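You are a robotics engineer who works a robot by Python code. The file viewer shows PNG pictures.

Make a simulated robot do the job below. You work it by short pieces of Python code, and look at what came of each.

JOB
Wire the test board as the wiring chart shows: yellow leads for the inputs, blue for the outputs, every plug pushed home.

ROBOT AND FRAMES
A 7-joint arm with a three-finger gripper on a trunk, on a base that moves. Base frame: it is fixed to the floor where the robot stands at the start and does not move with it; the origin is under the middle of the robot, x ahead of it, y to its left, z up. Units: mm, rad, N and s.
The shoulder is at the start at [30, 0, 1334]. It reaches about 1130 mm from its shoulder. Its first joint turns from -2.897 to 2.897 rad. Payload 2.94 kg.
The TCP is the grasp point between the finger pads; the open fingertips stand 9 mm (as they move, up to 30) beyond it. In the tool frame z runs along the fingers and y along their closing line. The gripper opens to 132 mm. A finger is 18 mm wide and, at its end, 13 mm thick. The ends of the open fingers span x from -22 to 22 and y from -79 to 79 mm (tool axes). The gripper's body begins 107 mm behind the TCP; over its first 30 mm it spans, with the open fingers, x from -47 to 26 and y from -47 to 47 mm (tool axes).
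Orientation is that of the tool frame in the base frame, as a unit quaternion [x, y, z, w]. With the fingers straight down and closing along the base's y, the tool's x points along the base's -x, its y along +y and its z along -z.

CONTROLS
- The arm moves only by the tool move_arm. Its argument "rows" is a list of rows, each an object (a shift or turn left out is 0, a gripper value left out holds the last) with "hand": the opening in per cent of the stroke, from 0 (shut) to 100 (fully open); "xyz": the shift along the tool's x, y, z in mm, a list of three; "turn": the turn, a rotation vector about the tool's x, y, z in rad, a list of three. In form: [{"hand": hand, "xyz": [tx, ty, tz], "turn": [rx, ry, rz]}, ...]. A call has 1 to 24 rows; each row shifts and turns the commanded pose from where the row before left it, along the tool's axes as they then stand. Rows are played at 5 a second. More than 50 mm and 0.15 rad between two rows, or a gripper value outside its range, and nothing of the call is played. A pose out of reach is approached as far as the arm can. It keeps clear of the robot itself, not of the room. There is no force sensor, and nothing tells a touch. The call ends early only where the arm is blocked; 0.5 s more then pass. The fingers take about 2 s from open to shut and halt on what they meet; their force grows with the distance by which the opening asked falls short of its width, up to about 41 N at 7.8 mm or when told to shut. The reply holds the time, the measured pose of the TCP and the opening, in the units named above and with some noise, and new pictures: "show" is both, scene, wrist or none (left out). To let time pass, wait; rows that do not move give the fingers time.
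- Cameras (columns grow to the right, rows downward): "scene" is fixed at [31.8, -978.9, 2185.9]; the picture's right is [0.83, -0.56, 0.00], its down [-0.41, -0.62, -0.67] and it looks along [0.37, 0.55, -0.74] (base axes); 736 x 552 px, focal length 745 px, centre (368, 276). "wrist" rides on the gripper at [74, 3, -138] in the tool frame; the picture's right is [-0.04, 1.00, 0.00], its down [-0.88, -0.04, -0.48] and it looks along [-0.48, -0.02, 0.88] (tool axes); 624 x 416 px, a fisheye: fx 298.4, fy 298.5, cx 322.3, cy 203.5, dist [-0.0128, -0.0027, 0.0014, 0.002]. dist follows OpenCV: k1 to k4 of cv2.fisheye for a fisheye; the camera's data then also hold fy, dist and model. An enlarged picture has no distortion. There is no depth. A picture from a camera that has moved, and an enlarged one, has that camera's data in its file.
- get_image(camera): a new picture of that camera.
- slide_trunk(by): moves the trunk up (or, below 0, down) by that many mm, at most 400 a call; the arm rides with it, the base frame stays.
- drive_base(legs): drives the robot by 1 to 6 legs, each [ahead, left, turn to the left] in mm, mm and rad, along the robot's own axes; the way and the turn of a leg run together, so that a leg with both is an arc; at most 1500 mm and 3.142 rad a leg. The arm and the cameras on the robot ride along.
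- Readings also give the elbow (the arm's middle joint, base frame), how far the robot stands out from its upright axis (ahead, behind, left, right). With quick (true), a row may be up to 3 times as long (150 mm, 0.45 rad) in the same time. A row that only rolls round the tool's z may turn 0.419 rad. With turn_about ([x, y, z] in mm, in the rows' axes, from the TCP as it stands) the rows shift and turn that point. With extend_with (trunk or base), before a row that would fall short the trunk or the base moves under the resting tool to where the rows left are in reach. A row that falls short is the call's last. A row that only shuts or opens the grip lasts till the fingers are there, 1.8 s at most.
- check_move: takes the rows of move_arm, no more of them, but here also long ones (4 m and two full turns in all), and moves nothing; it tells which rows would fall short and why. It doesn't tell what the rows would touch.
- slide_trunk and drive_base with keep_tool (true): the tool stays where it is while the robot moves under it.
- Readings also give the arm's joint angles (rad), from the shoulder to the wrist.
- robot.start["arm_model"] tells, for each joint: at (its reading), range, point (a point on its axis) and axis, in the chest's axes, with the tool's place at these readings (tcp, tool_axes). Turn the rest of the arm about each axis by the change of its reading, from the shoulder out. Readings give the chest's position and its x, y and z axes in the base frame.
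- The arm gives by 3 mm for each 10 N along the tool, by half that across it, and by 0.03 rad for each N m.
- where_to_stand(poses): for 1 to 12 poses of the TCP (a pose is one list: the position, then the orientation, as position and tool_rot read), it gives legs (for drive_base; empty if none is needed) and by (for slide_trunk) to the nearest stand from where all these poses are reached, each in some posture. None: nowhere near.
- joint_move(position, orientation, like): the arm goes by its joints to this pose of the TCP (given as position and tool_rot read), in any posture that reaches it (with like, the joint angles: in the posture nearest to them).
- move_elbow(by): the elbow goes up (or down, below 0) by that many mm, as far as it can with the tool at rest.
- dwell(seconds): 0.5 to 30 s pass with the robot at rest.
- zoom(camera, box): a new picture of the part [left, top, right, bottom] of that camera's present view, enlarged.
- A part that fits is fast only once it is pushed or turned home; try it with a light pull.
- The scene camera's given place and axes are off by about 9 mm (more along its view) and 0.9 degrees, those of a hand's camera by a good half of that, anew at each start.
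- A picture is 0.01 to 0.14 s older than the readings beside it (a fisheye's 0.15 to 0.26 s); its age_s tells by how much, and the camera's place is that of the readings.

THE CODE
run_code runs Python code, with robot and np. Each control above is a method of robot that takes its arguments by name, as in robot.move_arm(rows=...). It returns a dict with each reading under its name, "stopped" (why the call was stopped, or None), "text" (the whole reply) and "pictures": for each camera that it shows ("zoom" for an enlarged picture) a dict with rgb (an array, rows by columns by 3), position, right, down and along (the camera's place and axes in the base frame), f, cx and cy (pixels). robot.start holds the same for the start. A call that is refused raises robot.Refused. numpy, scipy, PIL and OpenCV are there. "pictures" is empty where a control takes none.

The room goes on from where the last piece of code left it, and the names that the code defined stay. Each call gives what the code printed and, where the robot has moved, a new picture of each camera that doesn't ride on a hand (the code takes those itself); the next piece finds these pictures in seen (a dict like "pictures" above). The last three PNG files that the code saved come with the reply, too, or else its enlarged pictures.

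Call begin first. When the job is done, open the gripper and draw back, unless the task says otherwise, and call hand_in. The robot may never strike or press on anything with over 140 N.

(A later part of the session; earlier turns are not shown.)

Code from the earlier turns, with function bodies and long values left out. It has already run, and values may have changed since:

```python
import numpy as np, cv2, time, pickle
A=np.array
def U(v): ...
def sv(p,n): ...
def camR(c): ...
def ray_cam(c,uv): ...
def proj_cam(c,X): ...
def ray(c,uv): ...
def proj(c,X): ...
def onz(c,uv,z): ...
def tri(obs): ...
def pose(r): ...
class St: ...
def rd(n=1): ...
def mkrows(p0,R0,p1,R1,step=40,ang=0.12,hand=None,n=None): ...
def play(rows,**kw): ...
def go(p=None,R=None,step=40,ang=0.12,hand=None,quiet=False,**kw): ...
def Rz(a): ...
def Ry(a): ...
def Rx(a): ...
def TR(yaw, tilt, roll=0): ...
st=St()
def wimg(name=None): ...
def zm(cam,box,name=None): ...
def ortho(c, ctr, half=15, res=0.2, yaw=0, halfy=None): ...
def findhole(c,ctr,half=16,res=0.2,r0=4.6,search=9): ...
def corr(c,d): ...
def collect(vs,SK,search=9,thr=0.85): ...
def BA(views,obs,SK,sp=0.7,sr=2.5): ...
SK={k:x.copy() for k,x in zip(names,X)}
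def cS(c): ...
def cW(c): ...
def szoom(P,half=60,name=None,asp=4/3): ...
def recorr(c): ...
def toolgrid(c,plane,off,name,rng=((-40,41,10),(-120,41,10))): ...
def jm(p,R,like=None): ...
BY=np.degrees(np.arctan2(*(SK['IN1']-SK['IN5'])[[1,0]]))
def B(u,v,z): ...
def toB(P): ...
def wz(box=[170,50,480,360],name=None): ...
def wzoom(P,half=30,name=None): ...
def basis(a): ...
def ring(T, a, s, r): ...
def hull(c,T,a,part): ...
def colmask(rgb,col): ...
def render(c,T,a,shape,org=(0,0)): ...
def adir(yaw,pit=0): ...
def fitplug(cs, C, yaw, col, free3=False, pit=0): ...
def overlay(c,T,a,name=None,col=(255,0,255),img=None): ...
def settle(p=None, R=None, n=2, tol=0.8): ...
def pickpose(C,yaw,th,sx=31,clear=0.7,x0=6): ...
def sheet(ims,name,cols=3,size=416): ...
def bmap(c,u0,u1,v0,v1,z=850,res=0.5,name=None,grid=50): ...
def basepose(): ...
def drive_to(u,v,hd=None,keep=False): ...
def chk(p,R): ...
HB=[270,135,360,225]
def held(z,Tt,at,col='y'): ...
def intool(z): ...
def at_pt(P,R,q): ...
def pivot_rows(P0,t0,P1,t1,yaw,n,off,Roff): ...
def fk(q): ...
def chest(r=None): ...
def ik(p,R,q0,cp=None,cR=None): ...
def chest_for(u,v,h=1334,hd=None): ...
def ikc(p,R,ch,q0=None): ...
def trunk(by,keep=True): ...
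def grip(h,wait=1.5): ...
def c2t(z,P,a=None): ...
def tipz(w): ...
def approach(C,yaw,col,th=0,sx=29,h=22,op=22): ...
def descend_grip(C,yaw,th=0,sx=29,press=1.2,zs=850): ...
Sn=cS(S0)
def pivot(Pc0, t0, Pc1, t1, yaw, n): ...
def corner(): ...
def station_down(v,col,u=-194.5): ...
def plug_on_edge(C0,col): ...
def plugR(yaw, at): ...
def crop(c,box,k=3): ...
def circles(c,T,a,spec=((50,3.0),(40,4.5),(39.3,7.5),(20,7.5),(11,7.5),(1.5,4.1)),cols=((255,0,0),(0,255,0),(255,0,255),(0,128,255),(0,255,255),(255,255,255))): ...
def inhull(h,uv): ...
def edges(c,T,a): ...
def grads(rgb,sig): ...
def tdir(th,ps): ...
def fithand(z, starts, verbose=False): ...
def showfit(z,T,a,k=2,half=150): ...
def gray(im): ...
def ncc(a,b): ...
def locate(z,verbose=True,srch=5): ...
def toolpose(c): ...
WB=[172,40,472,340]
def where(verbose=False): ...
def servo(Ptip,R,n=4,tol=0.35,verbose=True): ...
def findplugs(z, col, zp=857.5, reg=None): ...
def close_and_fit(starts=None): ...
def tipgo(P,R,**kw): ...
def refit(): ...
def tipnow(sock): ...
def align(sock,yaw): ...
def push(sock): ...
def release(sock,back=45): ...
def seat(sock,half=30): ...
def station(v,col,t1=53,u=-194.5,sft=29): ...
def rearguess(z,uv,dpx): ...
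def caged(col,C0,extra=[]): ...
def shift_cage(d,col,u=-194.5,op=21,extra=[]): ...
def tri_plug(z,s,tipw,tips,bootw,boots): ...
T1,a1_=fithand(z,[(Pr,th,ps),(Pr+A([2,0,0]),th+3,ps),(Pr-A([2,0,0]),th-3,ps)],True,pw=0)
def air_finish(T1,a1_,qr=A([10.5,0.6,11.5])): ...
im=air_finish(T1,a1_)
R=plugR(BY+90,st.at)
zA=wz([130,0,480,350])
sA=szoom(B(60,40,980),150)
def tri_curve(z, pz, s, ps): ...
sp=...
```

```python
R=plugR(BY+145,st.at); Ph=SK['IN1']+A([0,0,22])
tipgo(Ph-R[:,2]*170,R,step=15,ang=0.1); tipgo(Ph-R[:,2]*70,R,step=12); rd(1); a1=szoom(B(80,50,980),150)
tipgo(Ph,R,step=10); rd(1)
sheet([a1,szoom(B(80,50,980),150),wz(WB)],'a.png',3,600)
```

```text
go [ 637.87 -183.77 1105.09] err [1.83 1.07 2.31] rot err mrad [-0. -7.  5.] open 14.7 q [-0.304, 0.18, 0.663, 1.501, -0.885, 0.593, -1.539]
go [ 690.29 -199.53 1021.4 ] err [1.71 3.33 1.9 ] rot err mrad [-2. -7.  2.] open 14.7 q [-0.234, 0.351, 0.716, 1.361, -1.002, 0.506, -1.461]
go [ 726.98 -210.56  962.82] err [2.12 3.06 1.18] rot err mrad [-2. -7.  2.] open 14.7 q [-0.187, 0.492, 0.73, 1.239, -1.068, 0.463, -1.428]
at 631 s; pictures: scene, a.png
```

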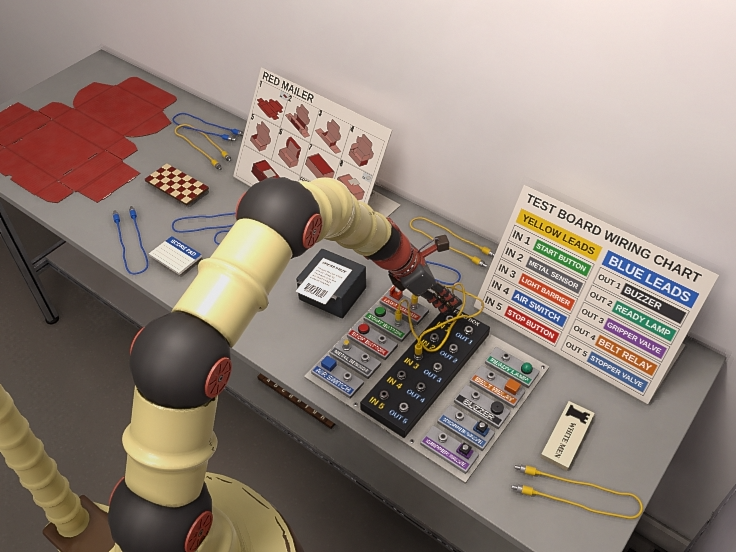

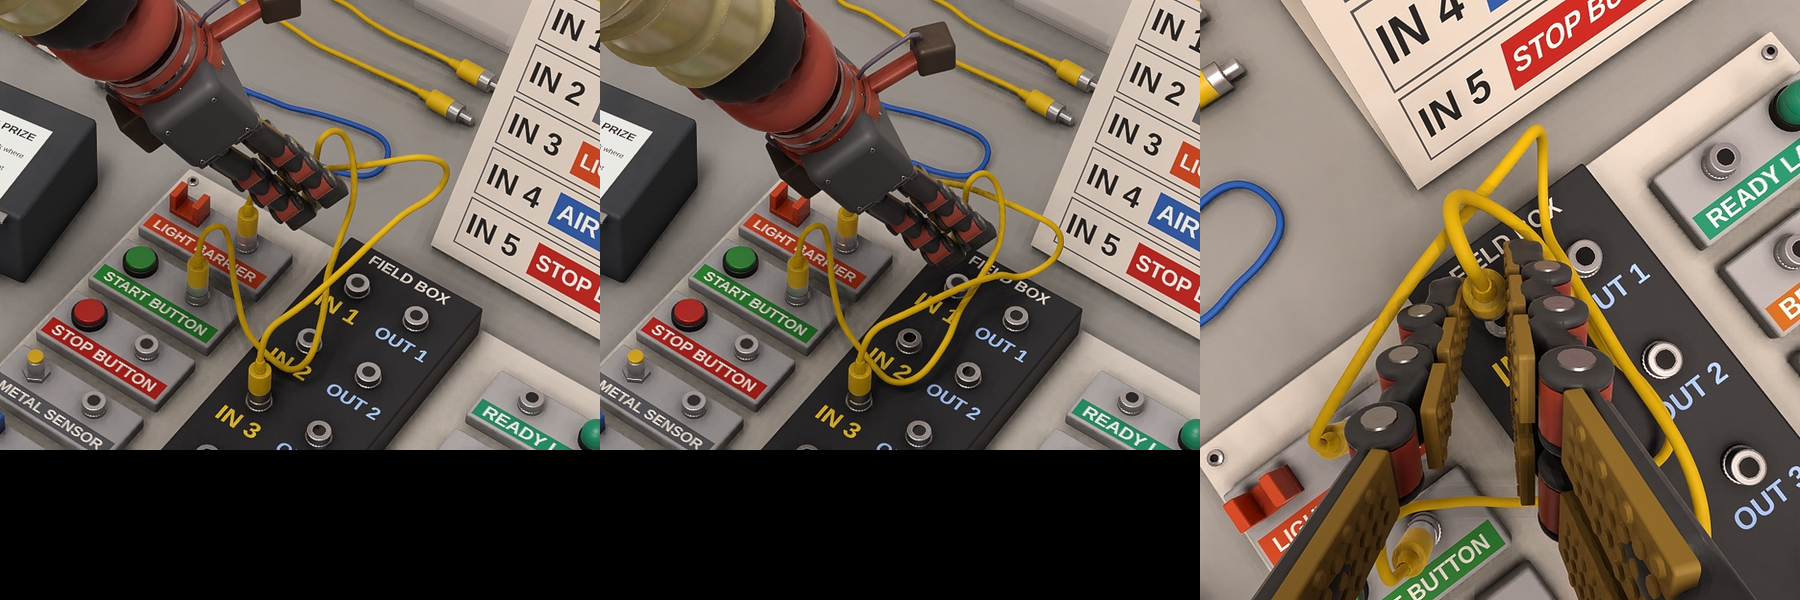

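```python
where(True)
im=align('IN1',BY+145); a1=szoom(SK['IN1']+A([0,0,10]),40)
sheet([im,a1,st.c],'a.png',3,600)
```

```text
locate n 6 res px 0.02 d [-0.11 -0.71 -0.06 -0.26 -1.07 -1.69]
in hand: score -76.7 rear [11.    0.81  9.68] theta 56.9 psi 0.4 tip [-10.83   1.06  43.2 ] s_corner 6.4
go [ 727.16 -210.75  952.13] err [2.64 1.85 2.17] rot err mrad [-9. -5.  2.] open 14.7 q [-0.187, 0.506, 0.745, 1.225, -1.087, 0.457, -1.405]
go [ 724.54 -214.52  945.35] err [3.36 1.82 3.35] rot err mrad [-6. -5. 11.] open 14.7 q [-0.178, 0.499, 0.761, 1.227, -1.103, 0.436, -1.388]
go [ 724.12 -214.3   941.42] err [2.88 1.9  2.38] rot err mrad [-7. -5.  9.] open 14.7 q [-0.178, 0.508, 0.763, 1.22, -1.107, 0.436, -1.381]
go [ 723.5  -214.52  941.14] err [3.1  0.82 1.96] rot err mrad [-7. -5.  9.] open 14.7 q [-0.18, 0.503, 0.77, 1.222, -1.114, 0.435, -1.374]
go [ 724.15 -214.28  941.85] err [1.95 1.38 2.85] rot err mrad [-7. -5.  9.] open 14.7 q [-0.18, 0.506, 0.766, 1.222, -1.11, 0.436, -1.377]
aligned [-0.3   0.37 -0.48]
at 638 s; pictures: scene, a.png
```

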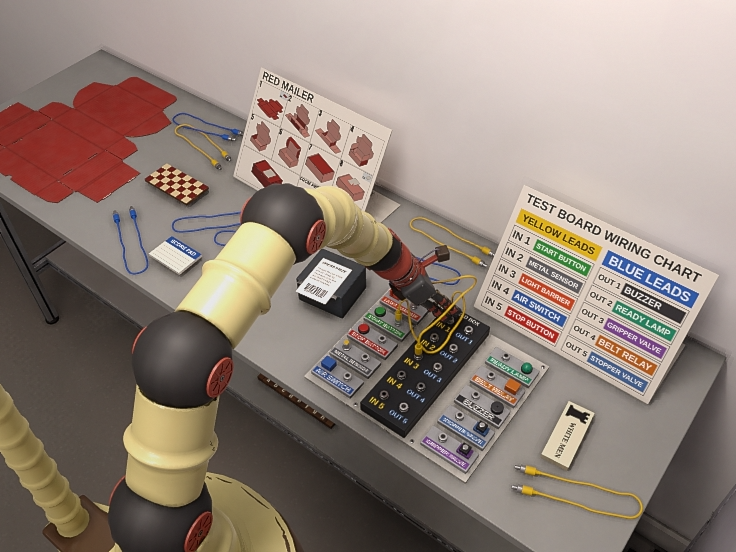

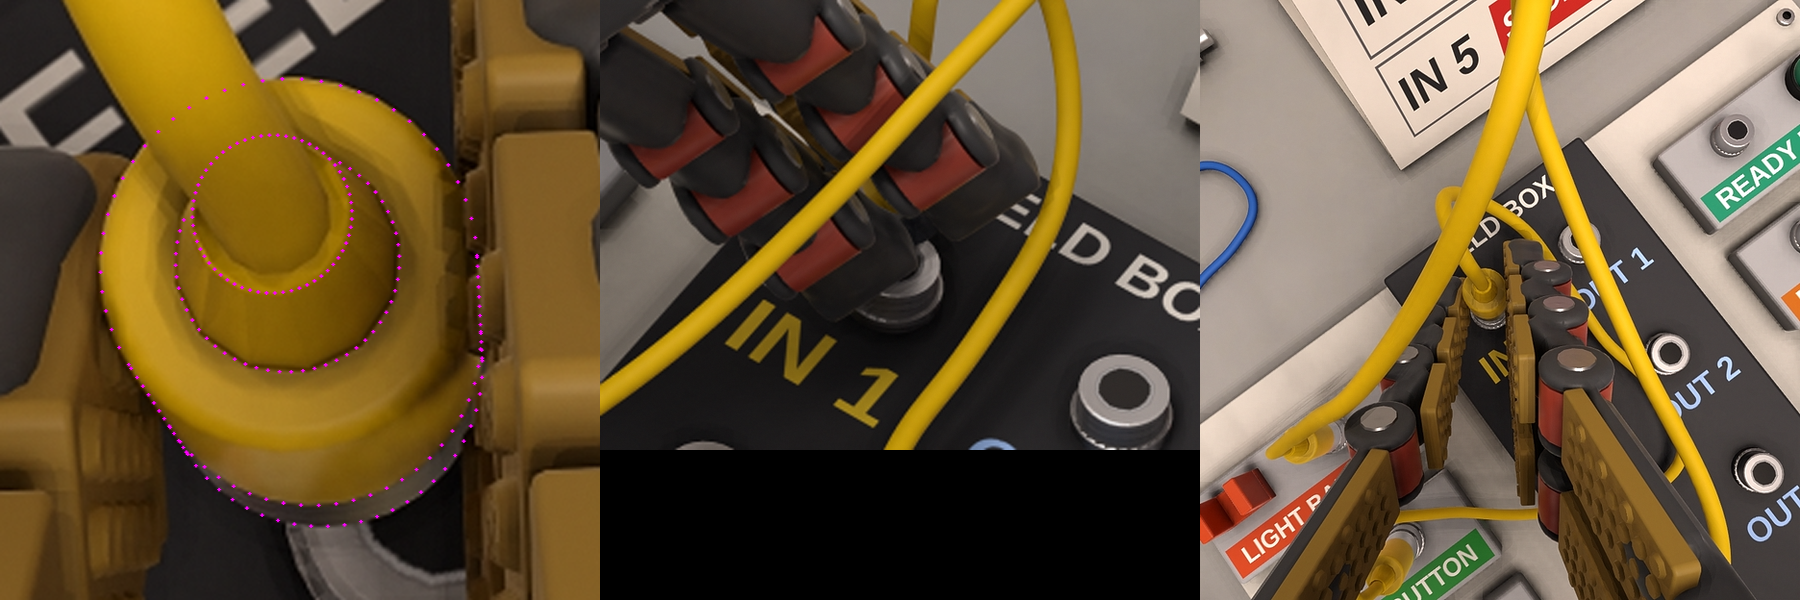

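```python
src=open('lib2.py').read().replace("np.linalg.norm(pm-p)>3","np.linalg.norm(pm-p)>6.5")
i=src.index('def go('); j=src.index('def grip('); exec(src[i:j]); open('lib12.py','w').write(src[i:j])
ok=push('IN1'); print(ok)
if ok:
    release('IN1',70); rd(1); w1=wz(WB); a1=szoom(B(80,50,980),150)
    sheet([seat('IN1'),w1,a1],'a.png',3,600)
else: sheet([wz(HB),szoom(SK['IN1'],45)],'a.png',2,600)
```

```text
[(0, [0.4, -0.2, 0.2]), (-3, [0.1, 0.2, -1.6]), (-6, [0.1, 0.3, -3.8]), (-9, [0.2, 0.3, -4.9]), (-12, [0.1, 0.3, -5.9]), (-15, [0.1, 0.3, -10.4]), (-18, [0.1, 0.4, -10.4])]
in hand: score -71.2 rear [10.96  0.74  9.99] theta 56.6 psi 0.6 tip [-11.06   1.16  43.38] s_corner 6.6
home -10.4, under pull -10.0, slip 0.3
True
at 651 s; pictures: scene, a.png
```

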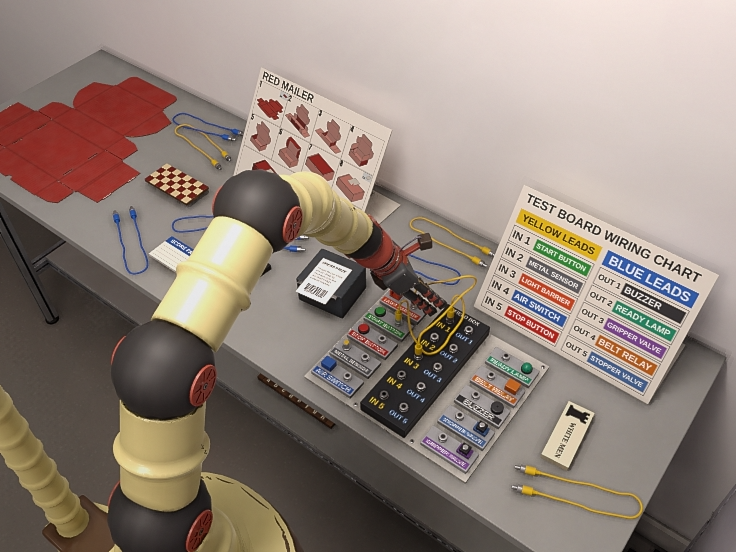

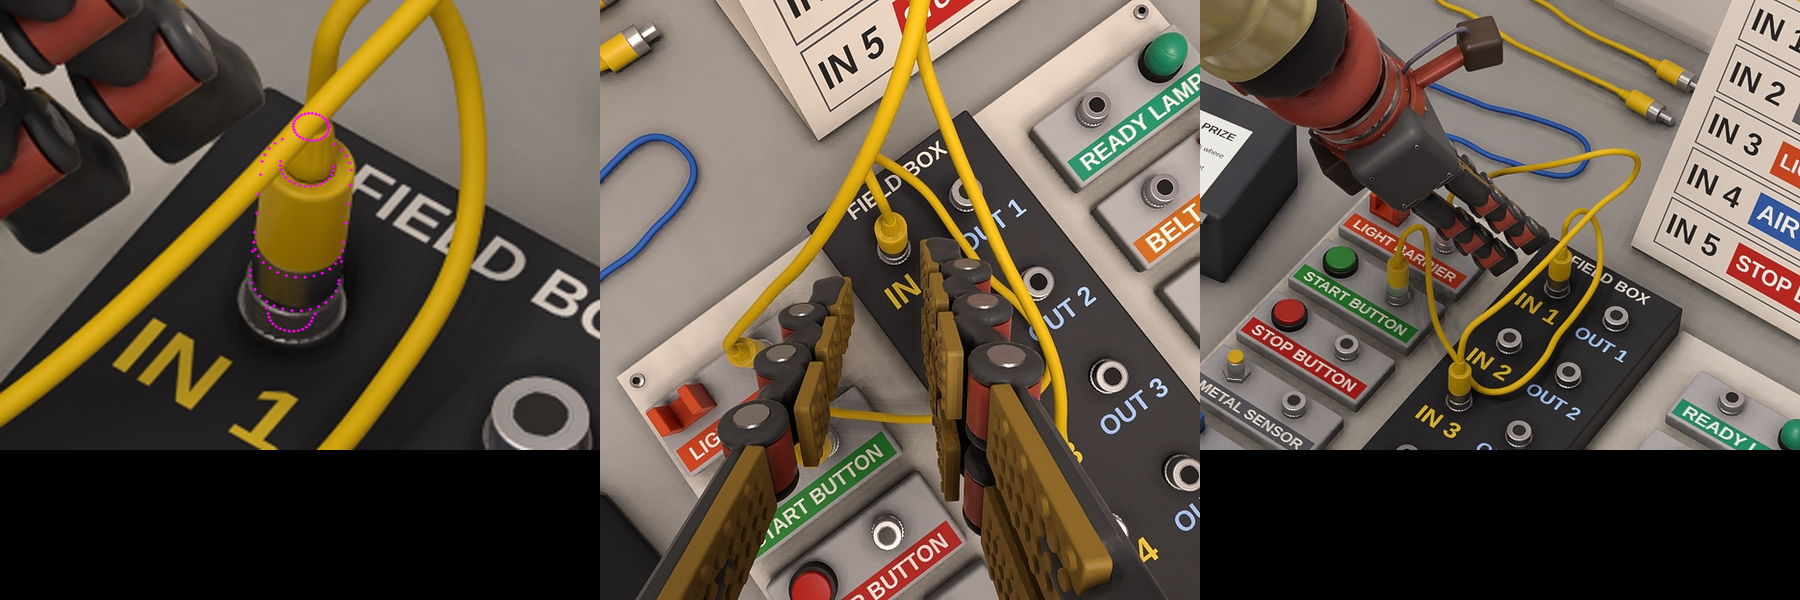

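```python
go(st.p-st.R[:,2]*130,step=15,quiet=True); grip(100,0.5)
go(B(170,170,1130),TR(BY+20,5),step=25,ang=0.1); rd(2); zA=locate(wz([130,20,500,390])); cA=wimg()
sA=szoom(B(290,170,900),220)
m=bmap(zA,130,450,-80,420,z=857,res=0.6,grid=50)
sheet([zA,sA,m],'a.png',2,840)
```

```text
go [ 742.27  -61.28 1130.  ] err [0.63 3.38 3.3 ] rot err mrad [ 1. -4.  1.] open 132.0 q [-0.208, 0.794, 0.283, 0.775, 0.01, 1.194, -0.152]
locate n 4 res px 0.03 d [-0.94  0.22  0.08 -0.53 -1.74 -0.93]
at 662 s; pictures: scene, a.png
```

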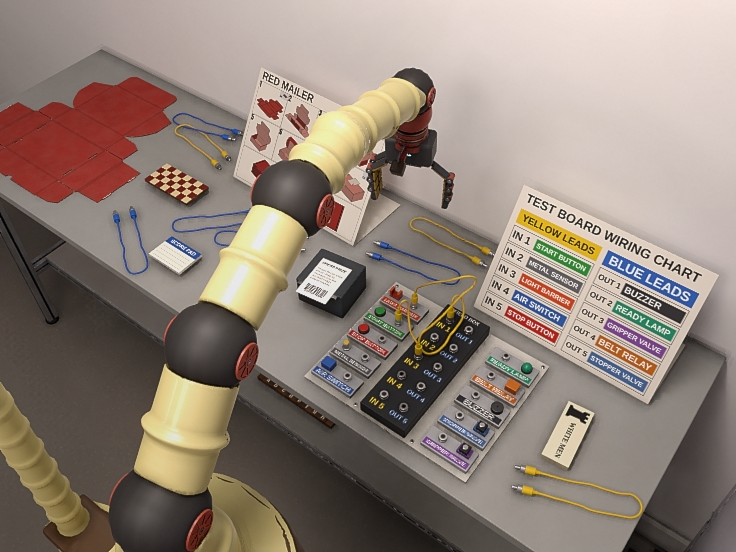

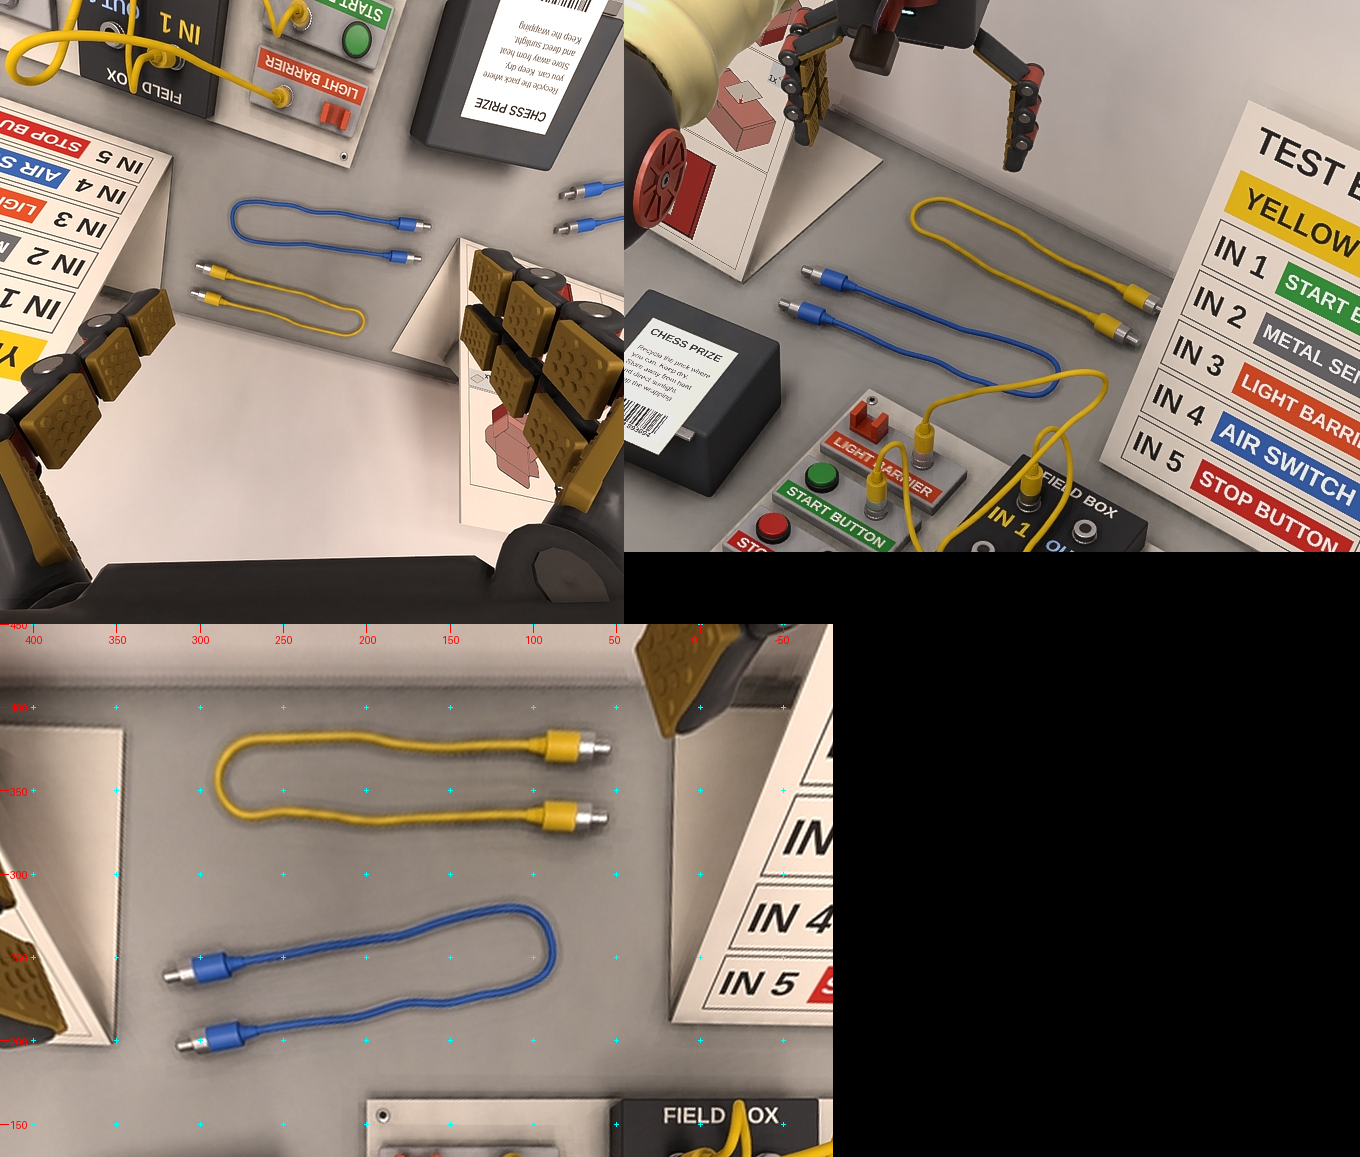

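```python
fs=findplugs(zA,'y',reg=(300,400,40,130)); fsb=findplugs(zA,'b',reg=(180,270,260,330))
fy=min([f for f in fs if f[3]<-330],key=lambda f:toB(f[0])[0])
go(B(40,170,1150),TR(BY,5),step=30,quiet=True); grip(22,0.5)
drive_to(-505,110,BY)
p,R,_,_=pickpose(fy[0],fy[1],7,29)
print(ikc(p,R,chest(),(0,0.9,1.6)))
go(B(270,150,1100),R,step=25,ang=0.12); rd(1)
go(p+Rz(BY)@A([0,15,110]),R,step=20); rd(1)
sheet([wimg(),szoom(B(330,60,1030),200)],'a.png',2,700)
```

```text
plug [376.03  84.18 857.5 ] yaw(B) -92.4 -455
plug [334.18  85.97 857.5 ] yaw(B) -92.1 -456
plug [243.62 291.3  857.5 ] yaw(B) 101.0 -370
plug [202.41 283.21 857.5 ] yaw(B) 100.6 -384
base [-502.8   110.26    0.  ] 0.315 tool [ 196.37  276.34 1151.3 ] moved [114.77 150.3    1.3 ] [-0.258, 0.363, 0.483, 1.213, -0.031, 0.993, 0.265]
(np.float64(0.0), array([-0.01,  1.13,  0.37,  0.61, -0.14,  1.04,  1.68]))
go [ 843.47  -48.67 1100.  ] err [ 0.93 -2.03 -2.3 ] rot err mrad [ 1.  9. -1.] open 29.1 q [-0.098, 0.642, 0.407, 0.965, -0.127, 1.147, 1.752]
go [921.   -78.85 991.47] err [ 2.4   0.25 -1.07] rot err mrad [ 1. -1.  2.] open 29.1 q [-0.028, 0.962, 0.328, 0.728, -0.133, 1.126, 1.686]
at 677 s; pictures: scene, a.png
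```

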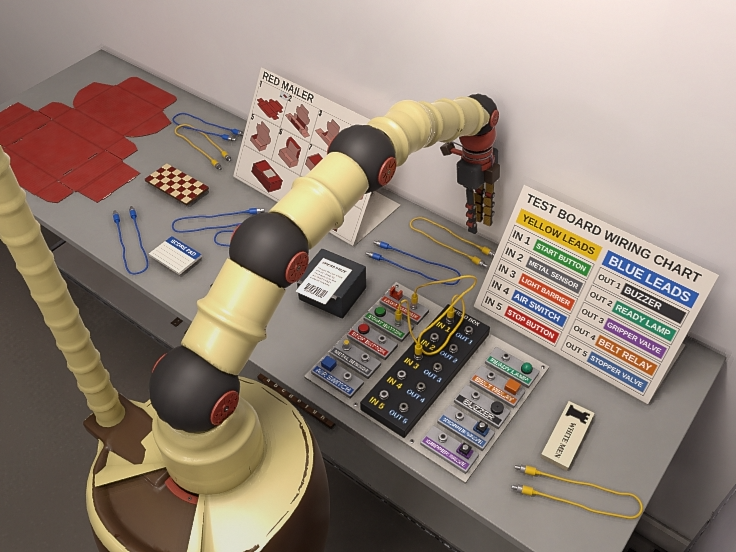

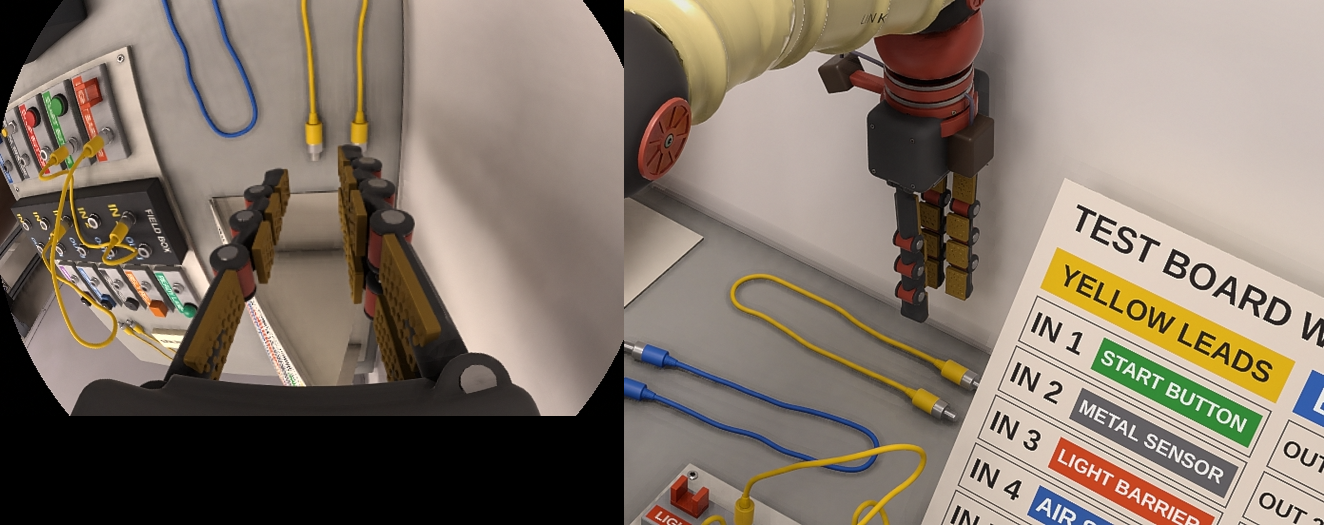

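```python
C,yw,z,im=approach(fy[0],fy[1],'y',th=7)
ok=np.linalg.norm(C-fy[0])<5 and descend_grip(C,yw,7)
ims=[im,wz(HB)]
if ok:
    go(st.p+A([0,0,100])+Rz(BY)@A([0,15,0]),step=15,quiet=True); go(B(300,150,1130),step=15,quiet=True); rd(1); print(st.last['opening'])
    ims.append(szoom(B(300,150,1000),220))
sheet(ims,'a.png',3,560)
```

```text
refit [334.47  85.39 857.5 ] 267.5 shift [ 0.46 -0.46  0.  ] -392 q [-0.01, 1.07, 0.351, 0.693, -0.14, 1.03, 1.682]
grip err [-0.21 -1.53  0.83] [ 1.09 -1.83  0.63] opening 14.8 lifted 14.8
14.8
at 700 s; pictures: scene, a.png
```

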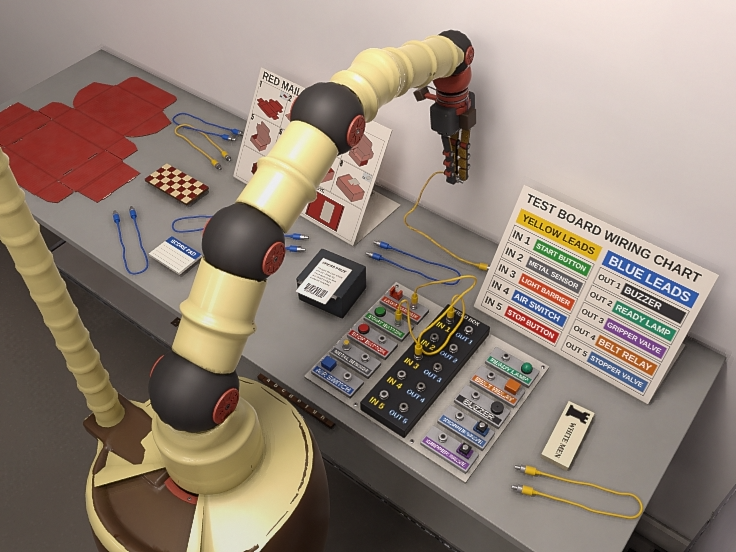

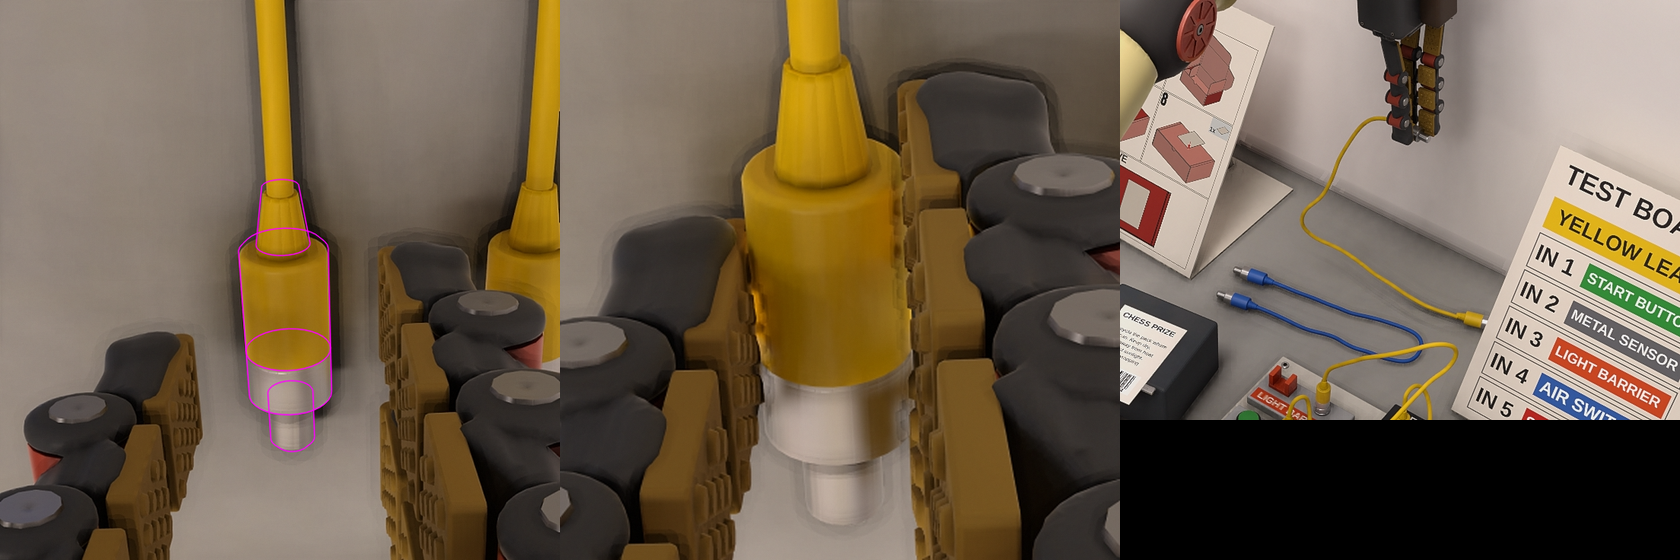

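```python
def trunk(by):
    r=robot.slide_trunk(by=float(by)); st.last=r
    if r['stopped']: print('STOPPED',r['stopped'])
    st.p,st.R,_=rd(2); print('chest z',st.last['chest position'][2],'tool',toB(st.p))
trunk(min(190,st.last['trunk travel left (down, up)'][1]-5))
go(B(250,170,1400),TR(BY-90,0),step=12); rd(2); a1=szoom(B(250,200,1100),330)
go(B(-90,200,1420),step=12); rd(4); a2=szoom(B(-80,260,1100),330); c=cW(wimg())
sheet([a1,a2,c],'a.png',3,620)
```

```text
chest z 1442.7 tool [ 300.14  149.57 1320.05]
go [ 818.17  -36.01 1400.  ] err [-0.17 -1.69  1.9 ] rot err mrad [ 1.  2. -3.] open 14.8 q [-0.086, 0.524, 0.319, 1.021, 0.002, 1.274, 1.649]
go [ 486.11 -114.95 1420.  ] err [ 2.09 -2.15  0.4 ] rot err mrad [ 1.  2. -3.] open 14.8 q [-0.229, -0.33, 0.531, 1.908, 0.002, 1.033, 1.791]
at 724 s; pictures: scene, a.png
```

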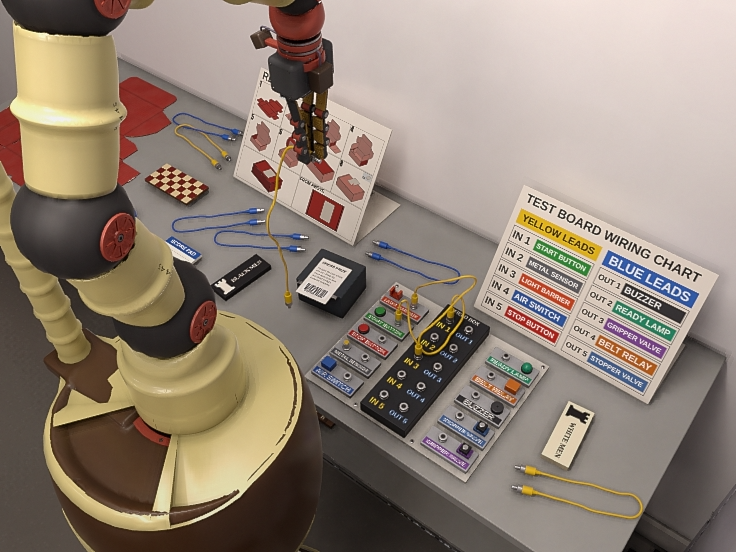

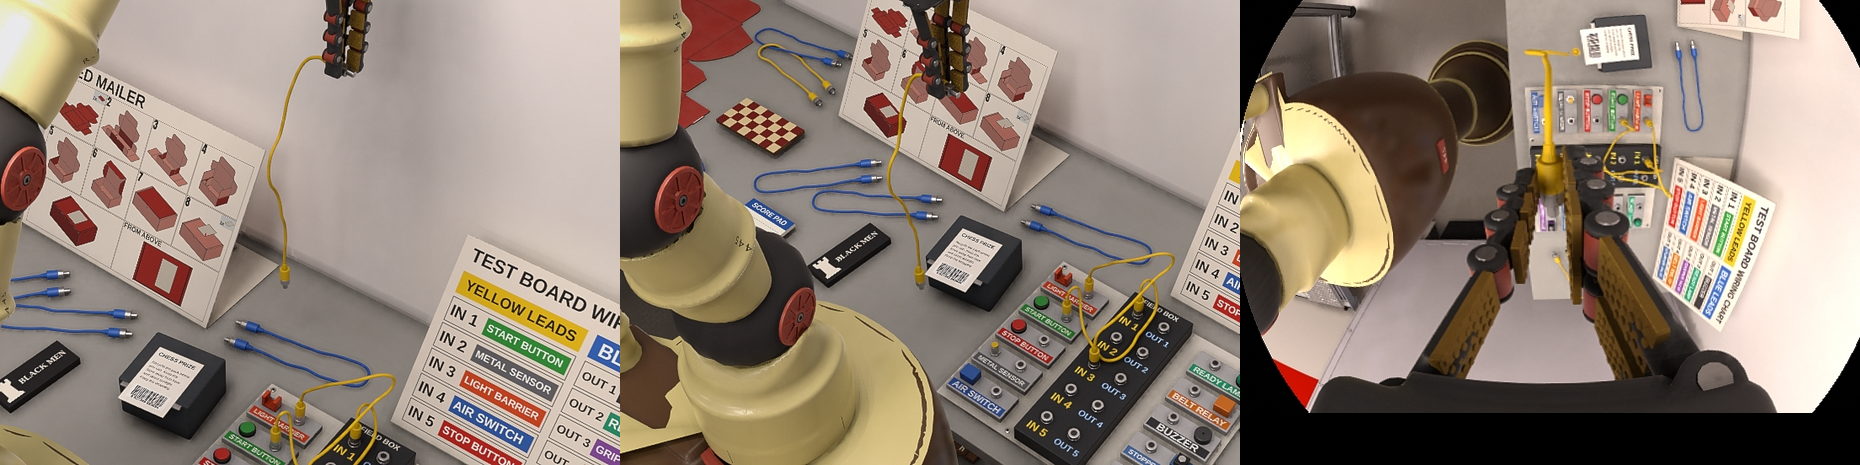

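```python
X,res=tri([(Sn,(288,298)),(c,(338,51))]); hang=X-st.p; print(toB(X),res,hang@Rz(BY))
drive_to(-660,60,BY,keep=True)
go(B(-85,255,X[2])-hang,step=12,quiet=True); rd(3)
trunk(885-X[2]); a1=szoom(B(-100,300,900),160)
go(st.p+Rz(BY)@A([0,70,-50]),step=10,quiet=True); go(st.p+Rz(BY)@A([-20,90,-130]),step=12,quiet=True); rd(1); a2=szoom(B(-100,300,900),160)
print(toB(st.p))
sheet([a1,a2],'a.png',2,620)
```

```text
[-66.15 293.36 958.33] [20.01 20.01] [  23.85   93.36 -461.67]
base [-662.    56.6    0. ] 0.314 tool [ -90.89  198.29 1419.7 ] moved [-0.31 -1.9  -0.3 ] [-0.255, 0.056, 0.468, 1.511, 0.002, 1.1, 1.817]
chest z 1369.4 tool [-109.52  160.55 1346.2 ]
[-129.52  320.55 1166.2 ]
at 751 s; pictures: scene, a.png
```

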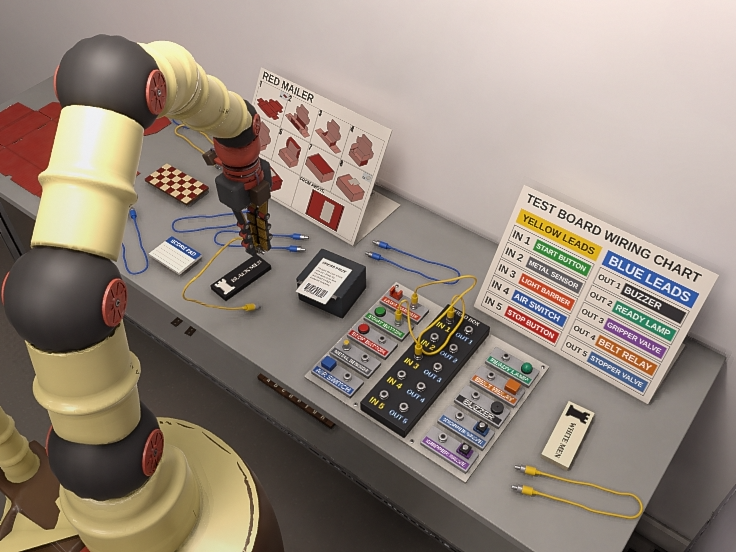

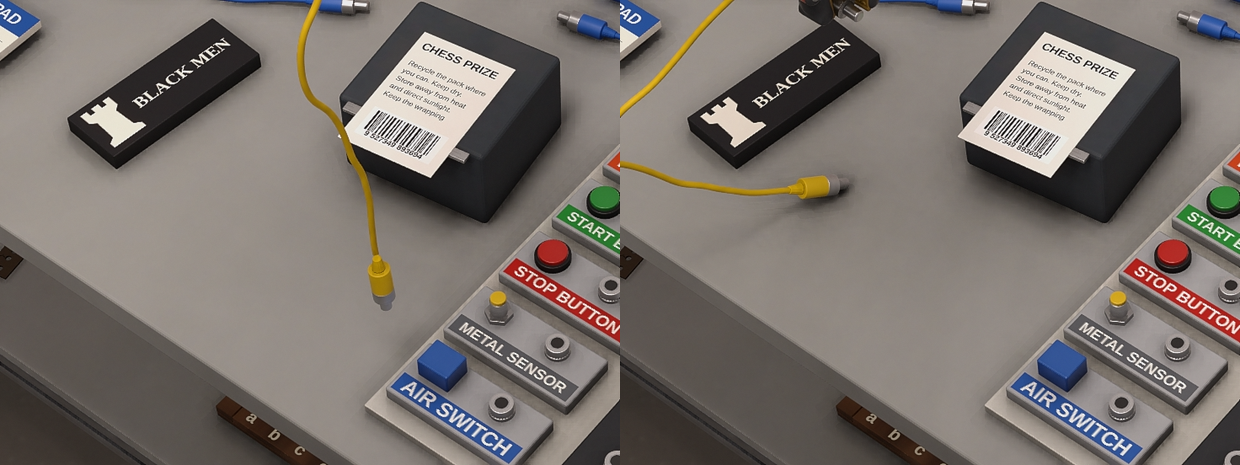

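```python
go(B(-110,300,1080),TR(BY-135,0),step=12,ang=0.08,quiet=True); rd(1); a1=szoom(B(-100,370,920),180)
trunk(-100)
go(B(-170,280,930),step=12,quiet=True); rd(1); a2=szoom(B(-100,370,920),180); print(st.last['joint angles'])
sheet([a1,a2],'a.png',2,620)
```

```text
chest z 1270.7 tool [-112.26  299.53  979.9 ]
[-0.452, 0.295, 0.794, 1.59, -0.002, 0.456, 2.803]
at 759 s; pictures: scene, a.png
```

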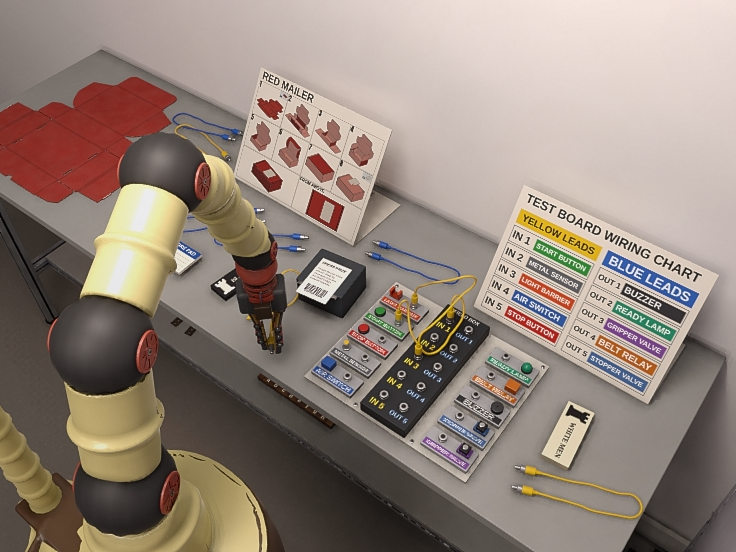

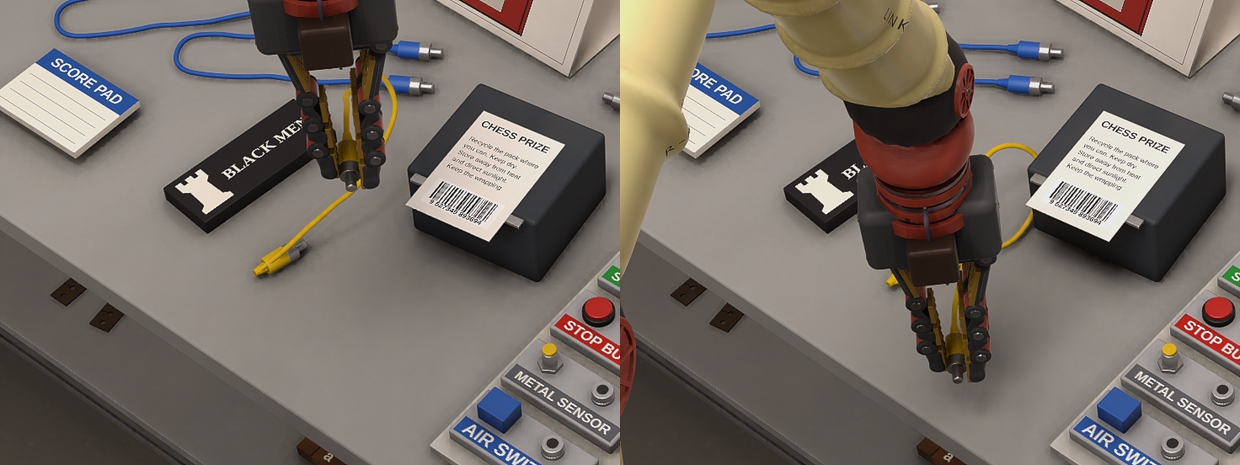

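```python
drive_to(-680,330,BY,keep=True)
z=wz(HB); T0,a0=fithand(z,[(A([17,0.6,21.]),7,1),(A([18,0.6,19.]),9,1),(A([15,0.6,22.]),5,1)]); st.Tt,st.at=T0,a0
th0=np.degrees(np.arctan2(a0[2],-a0[0])); qr0=T0-40*a0
yawE=BY-150; Pe=B(-221,262,840)
R=TR(yawE,-10); go(at_pt(Pe+A([0,0,45]),R,qr0),R,step=10,ang=0.08,quiet=True)
R=TR(yawE,th0-35); go(at_pt(Pe+A([0,0,12]),R,qr0),R,step=8,ang=0.06,quiet=True); print(settle(at_pt(Pe,R,qr0),R),st.last['joint angles'])
sheet([showfit(z,T0,a0,half=220),wz([130,0,480,350]),szoom(B(-130,340,880),150)],'a.png',3,600)
```

```text
base [-680.12  337.09    0.  ] 0.315 tool [-171.39  283.69  930.  ] moved [-2.48  3.07 -0.  ] [0.108, 0.243, 0.817, 1.663, 0.003, 0.412, 2.239]
in hand: score -73.2 rear [15.95  0.53 21.  ] theta 5.9 psi 0.1 tip [-23.84   0.57  25.11] s_corner 1.5
[0.9  0.42 0.71] [0.469, -0.173, 1.611, 1.457, 1.665, 0.419, 0.525]
at 776 s; pictures: scene, a.png
```

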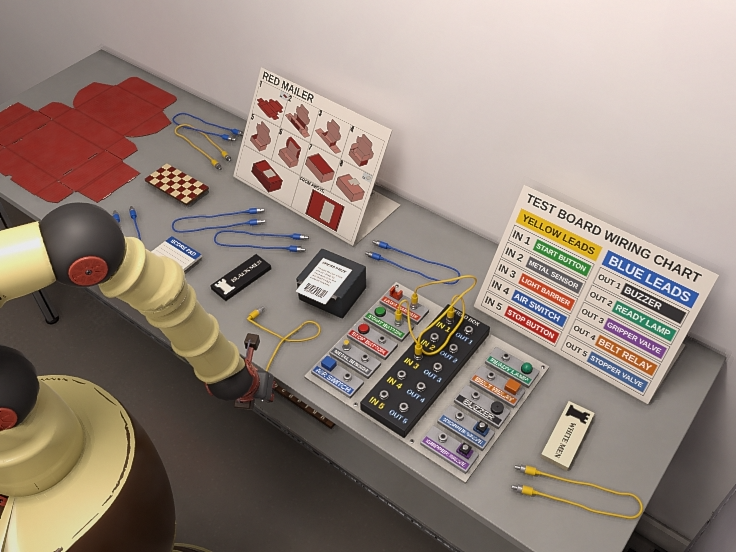

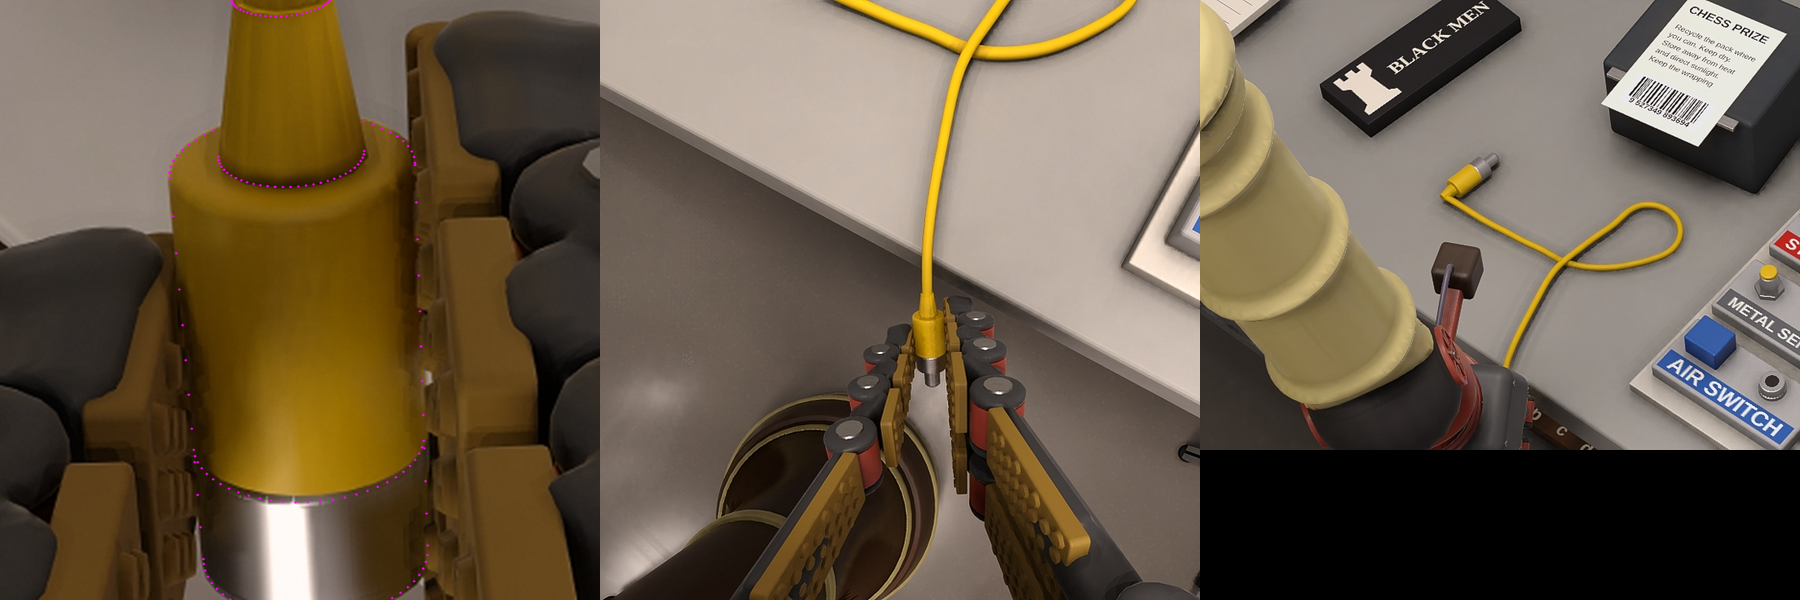

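```python
print(grip(20,1.5)); z=wz([250,110,400,260]); z2=wz([130,0,480,350])
sheet([z,z2],'a.png',2,624)
```

```text
26.3
at 781 s; pictures: scene, a.png
```

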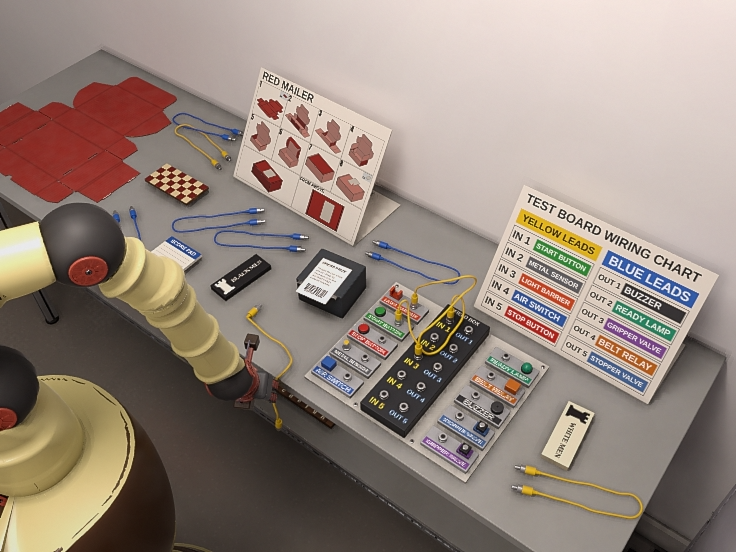

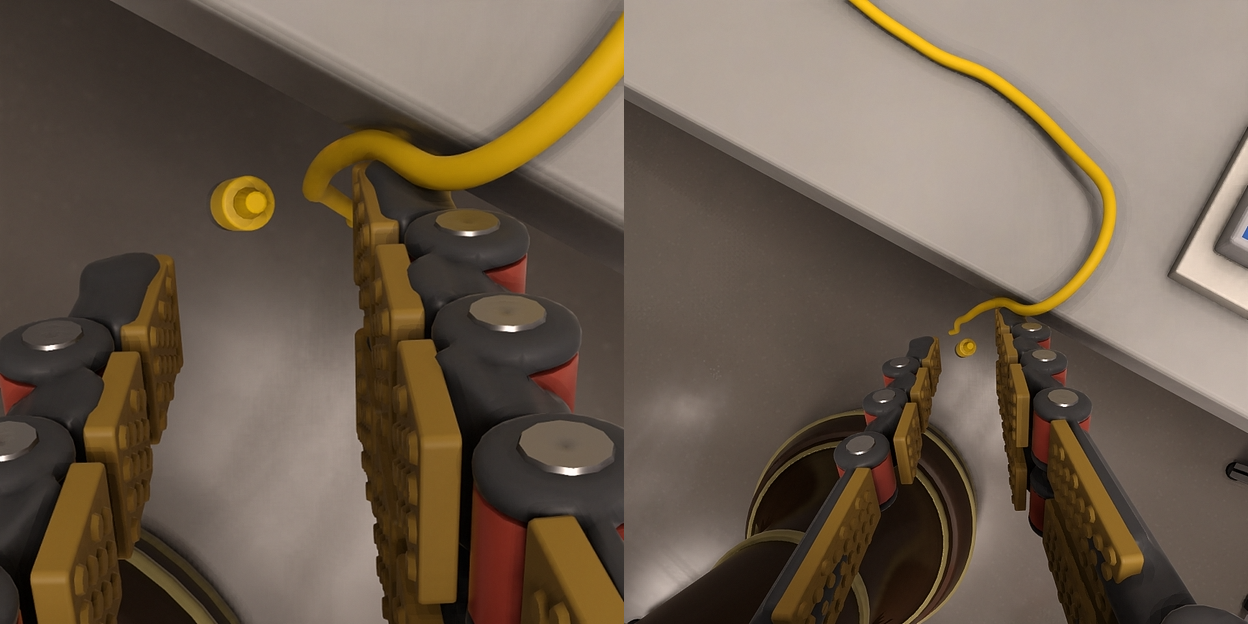

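```python
z1=wz([130,0,480,350]); s1_=szoom(B(-190,300,820),150)
r=robot.dwell(seconds=0.5); z2=wz([130,0,480,350]); s2_=szoom(B(-190,300,820),150)
sheet([z1,s1_,z2,s2_],'a.png',2,700)
```

```text
at 789 s; pictures: scene, a.png
```

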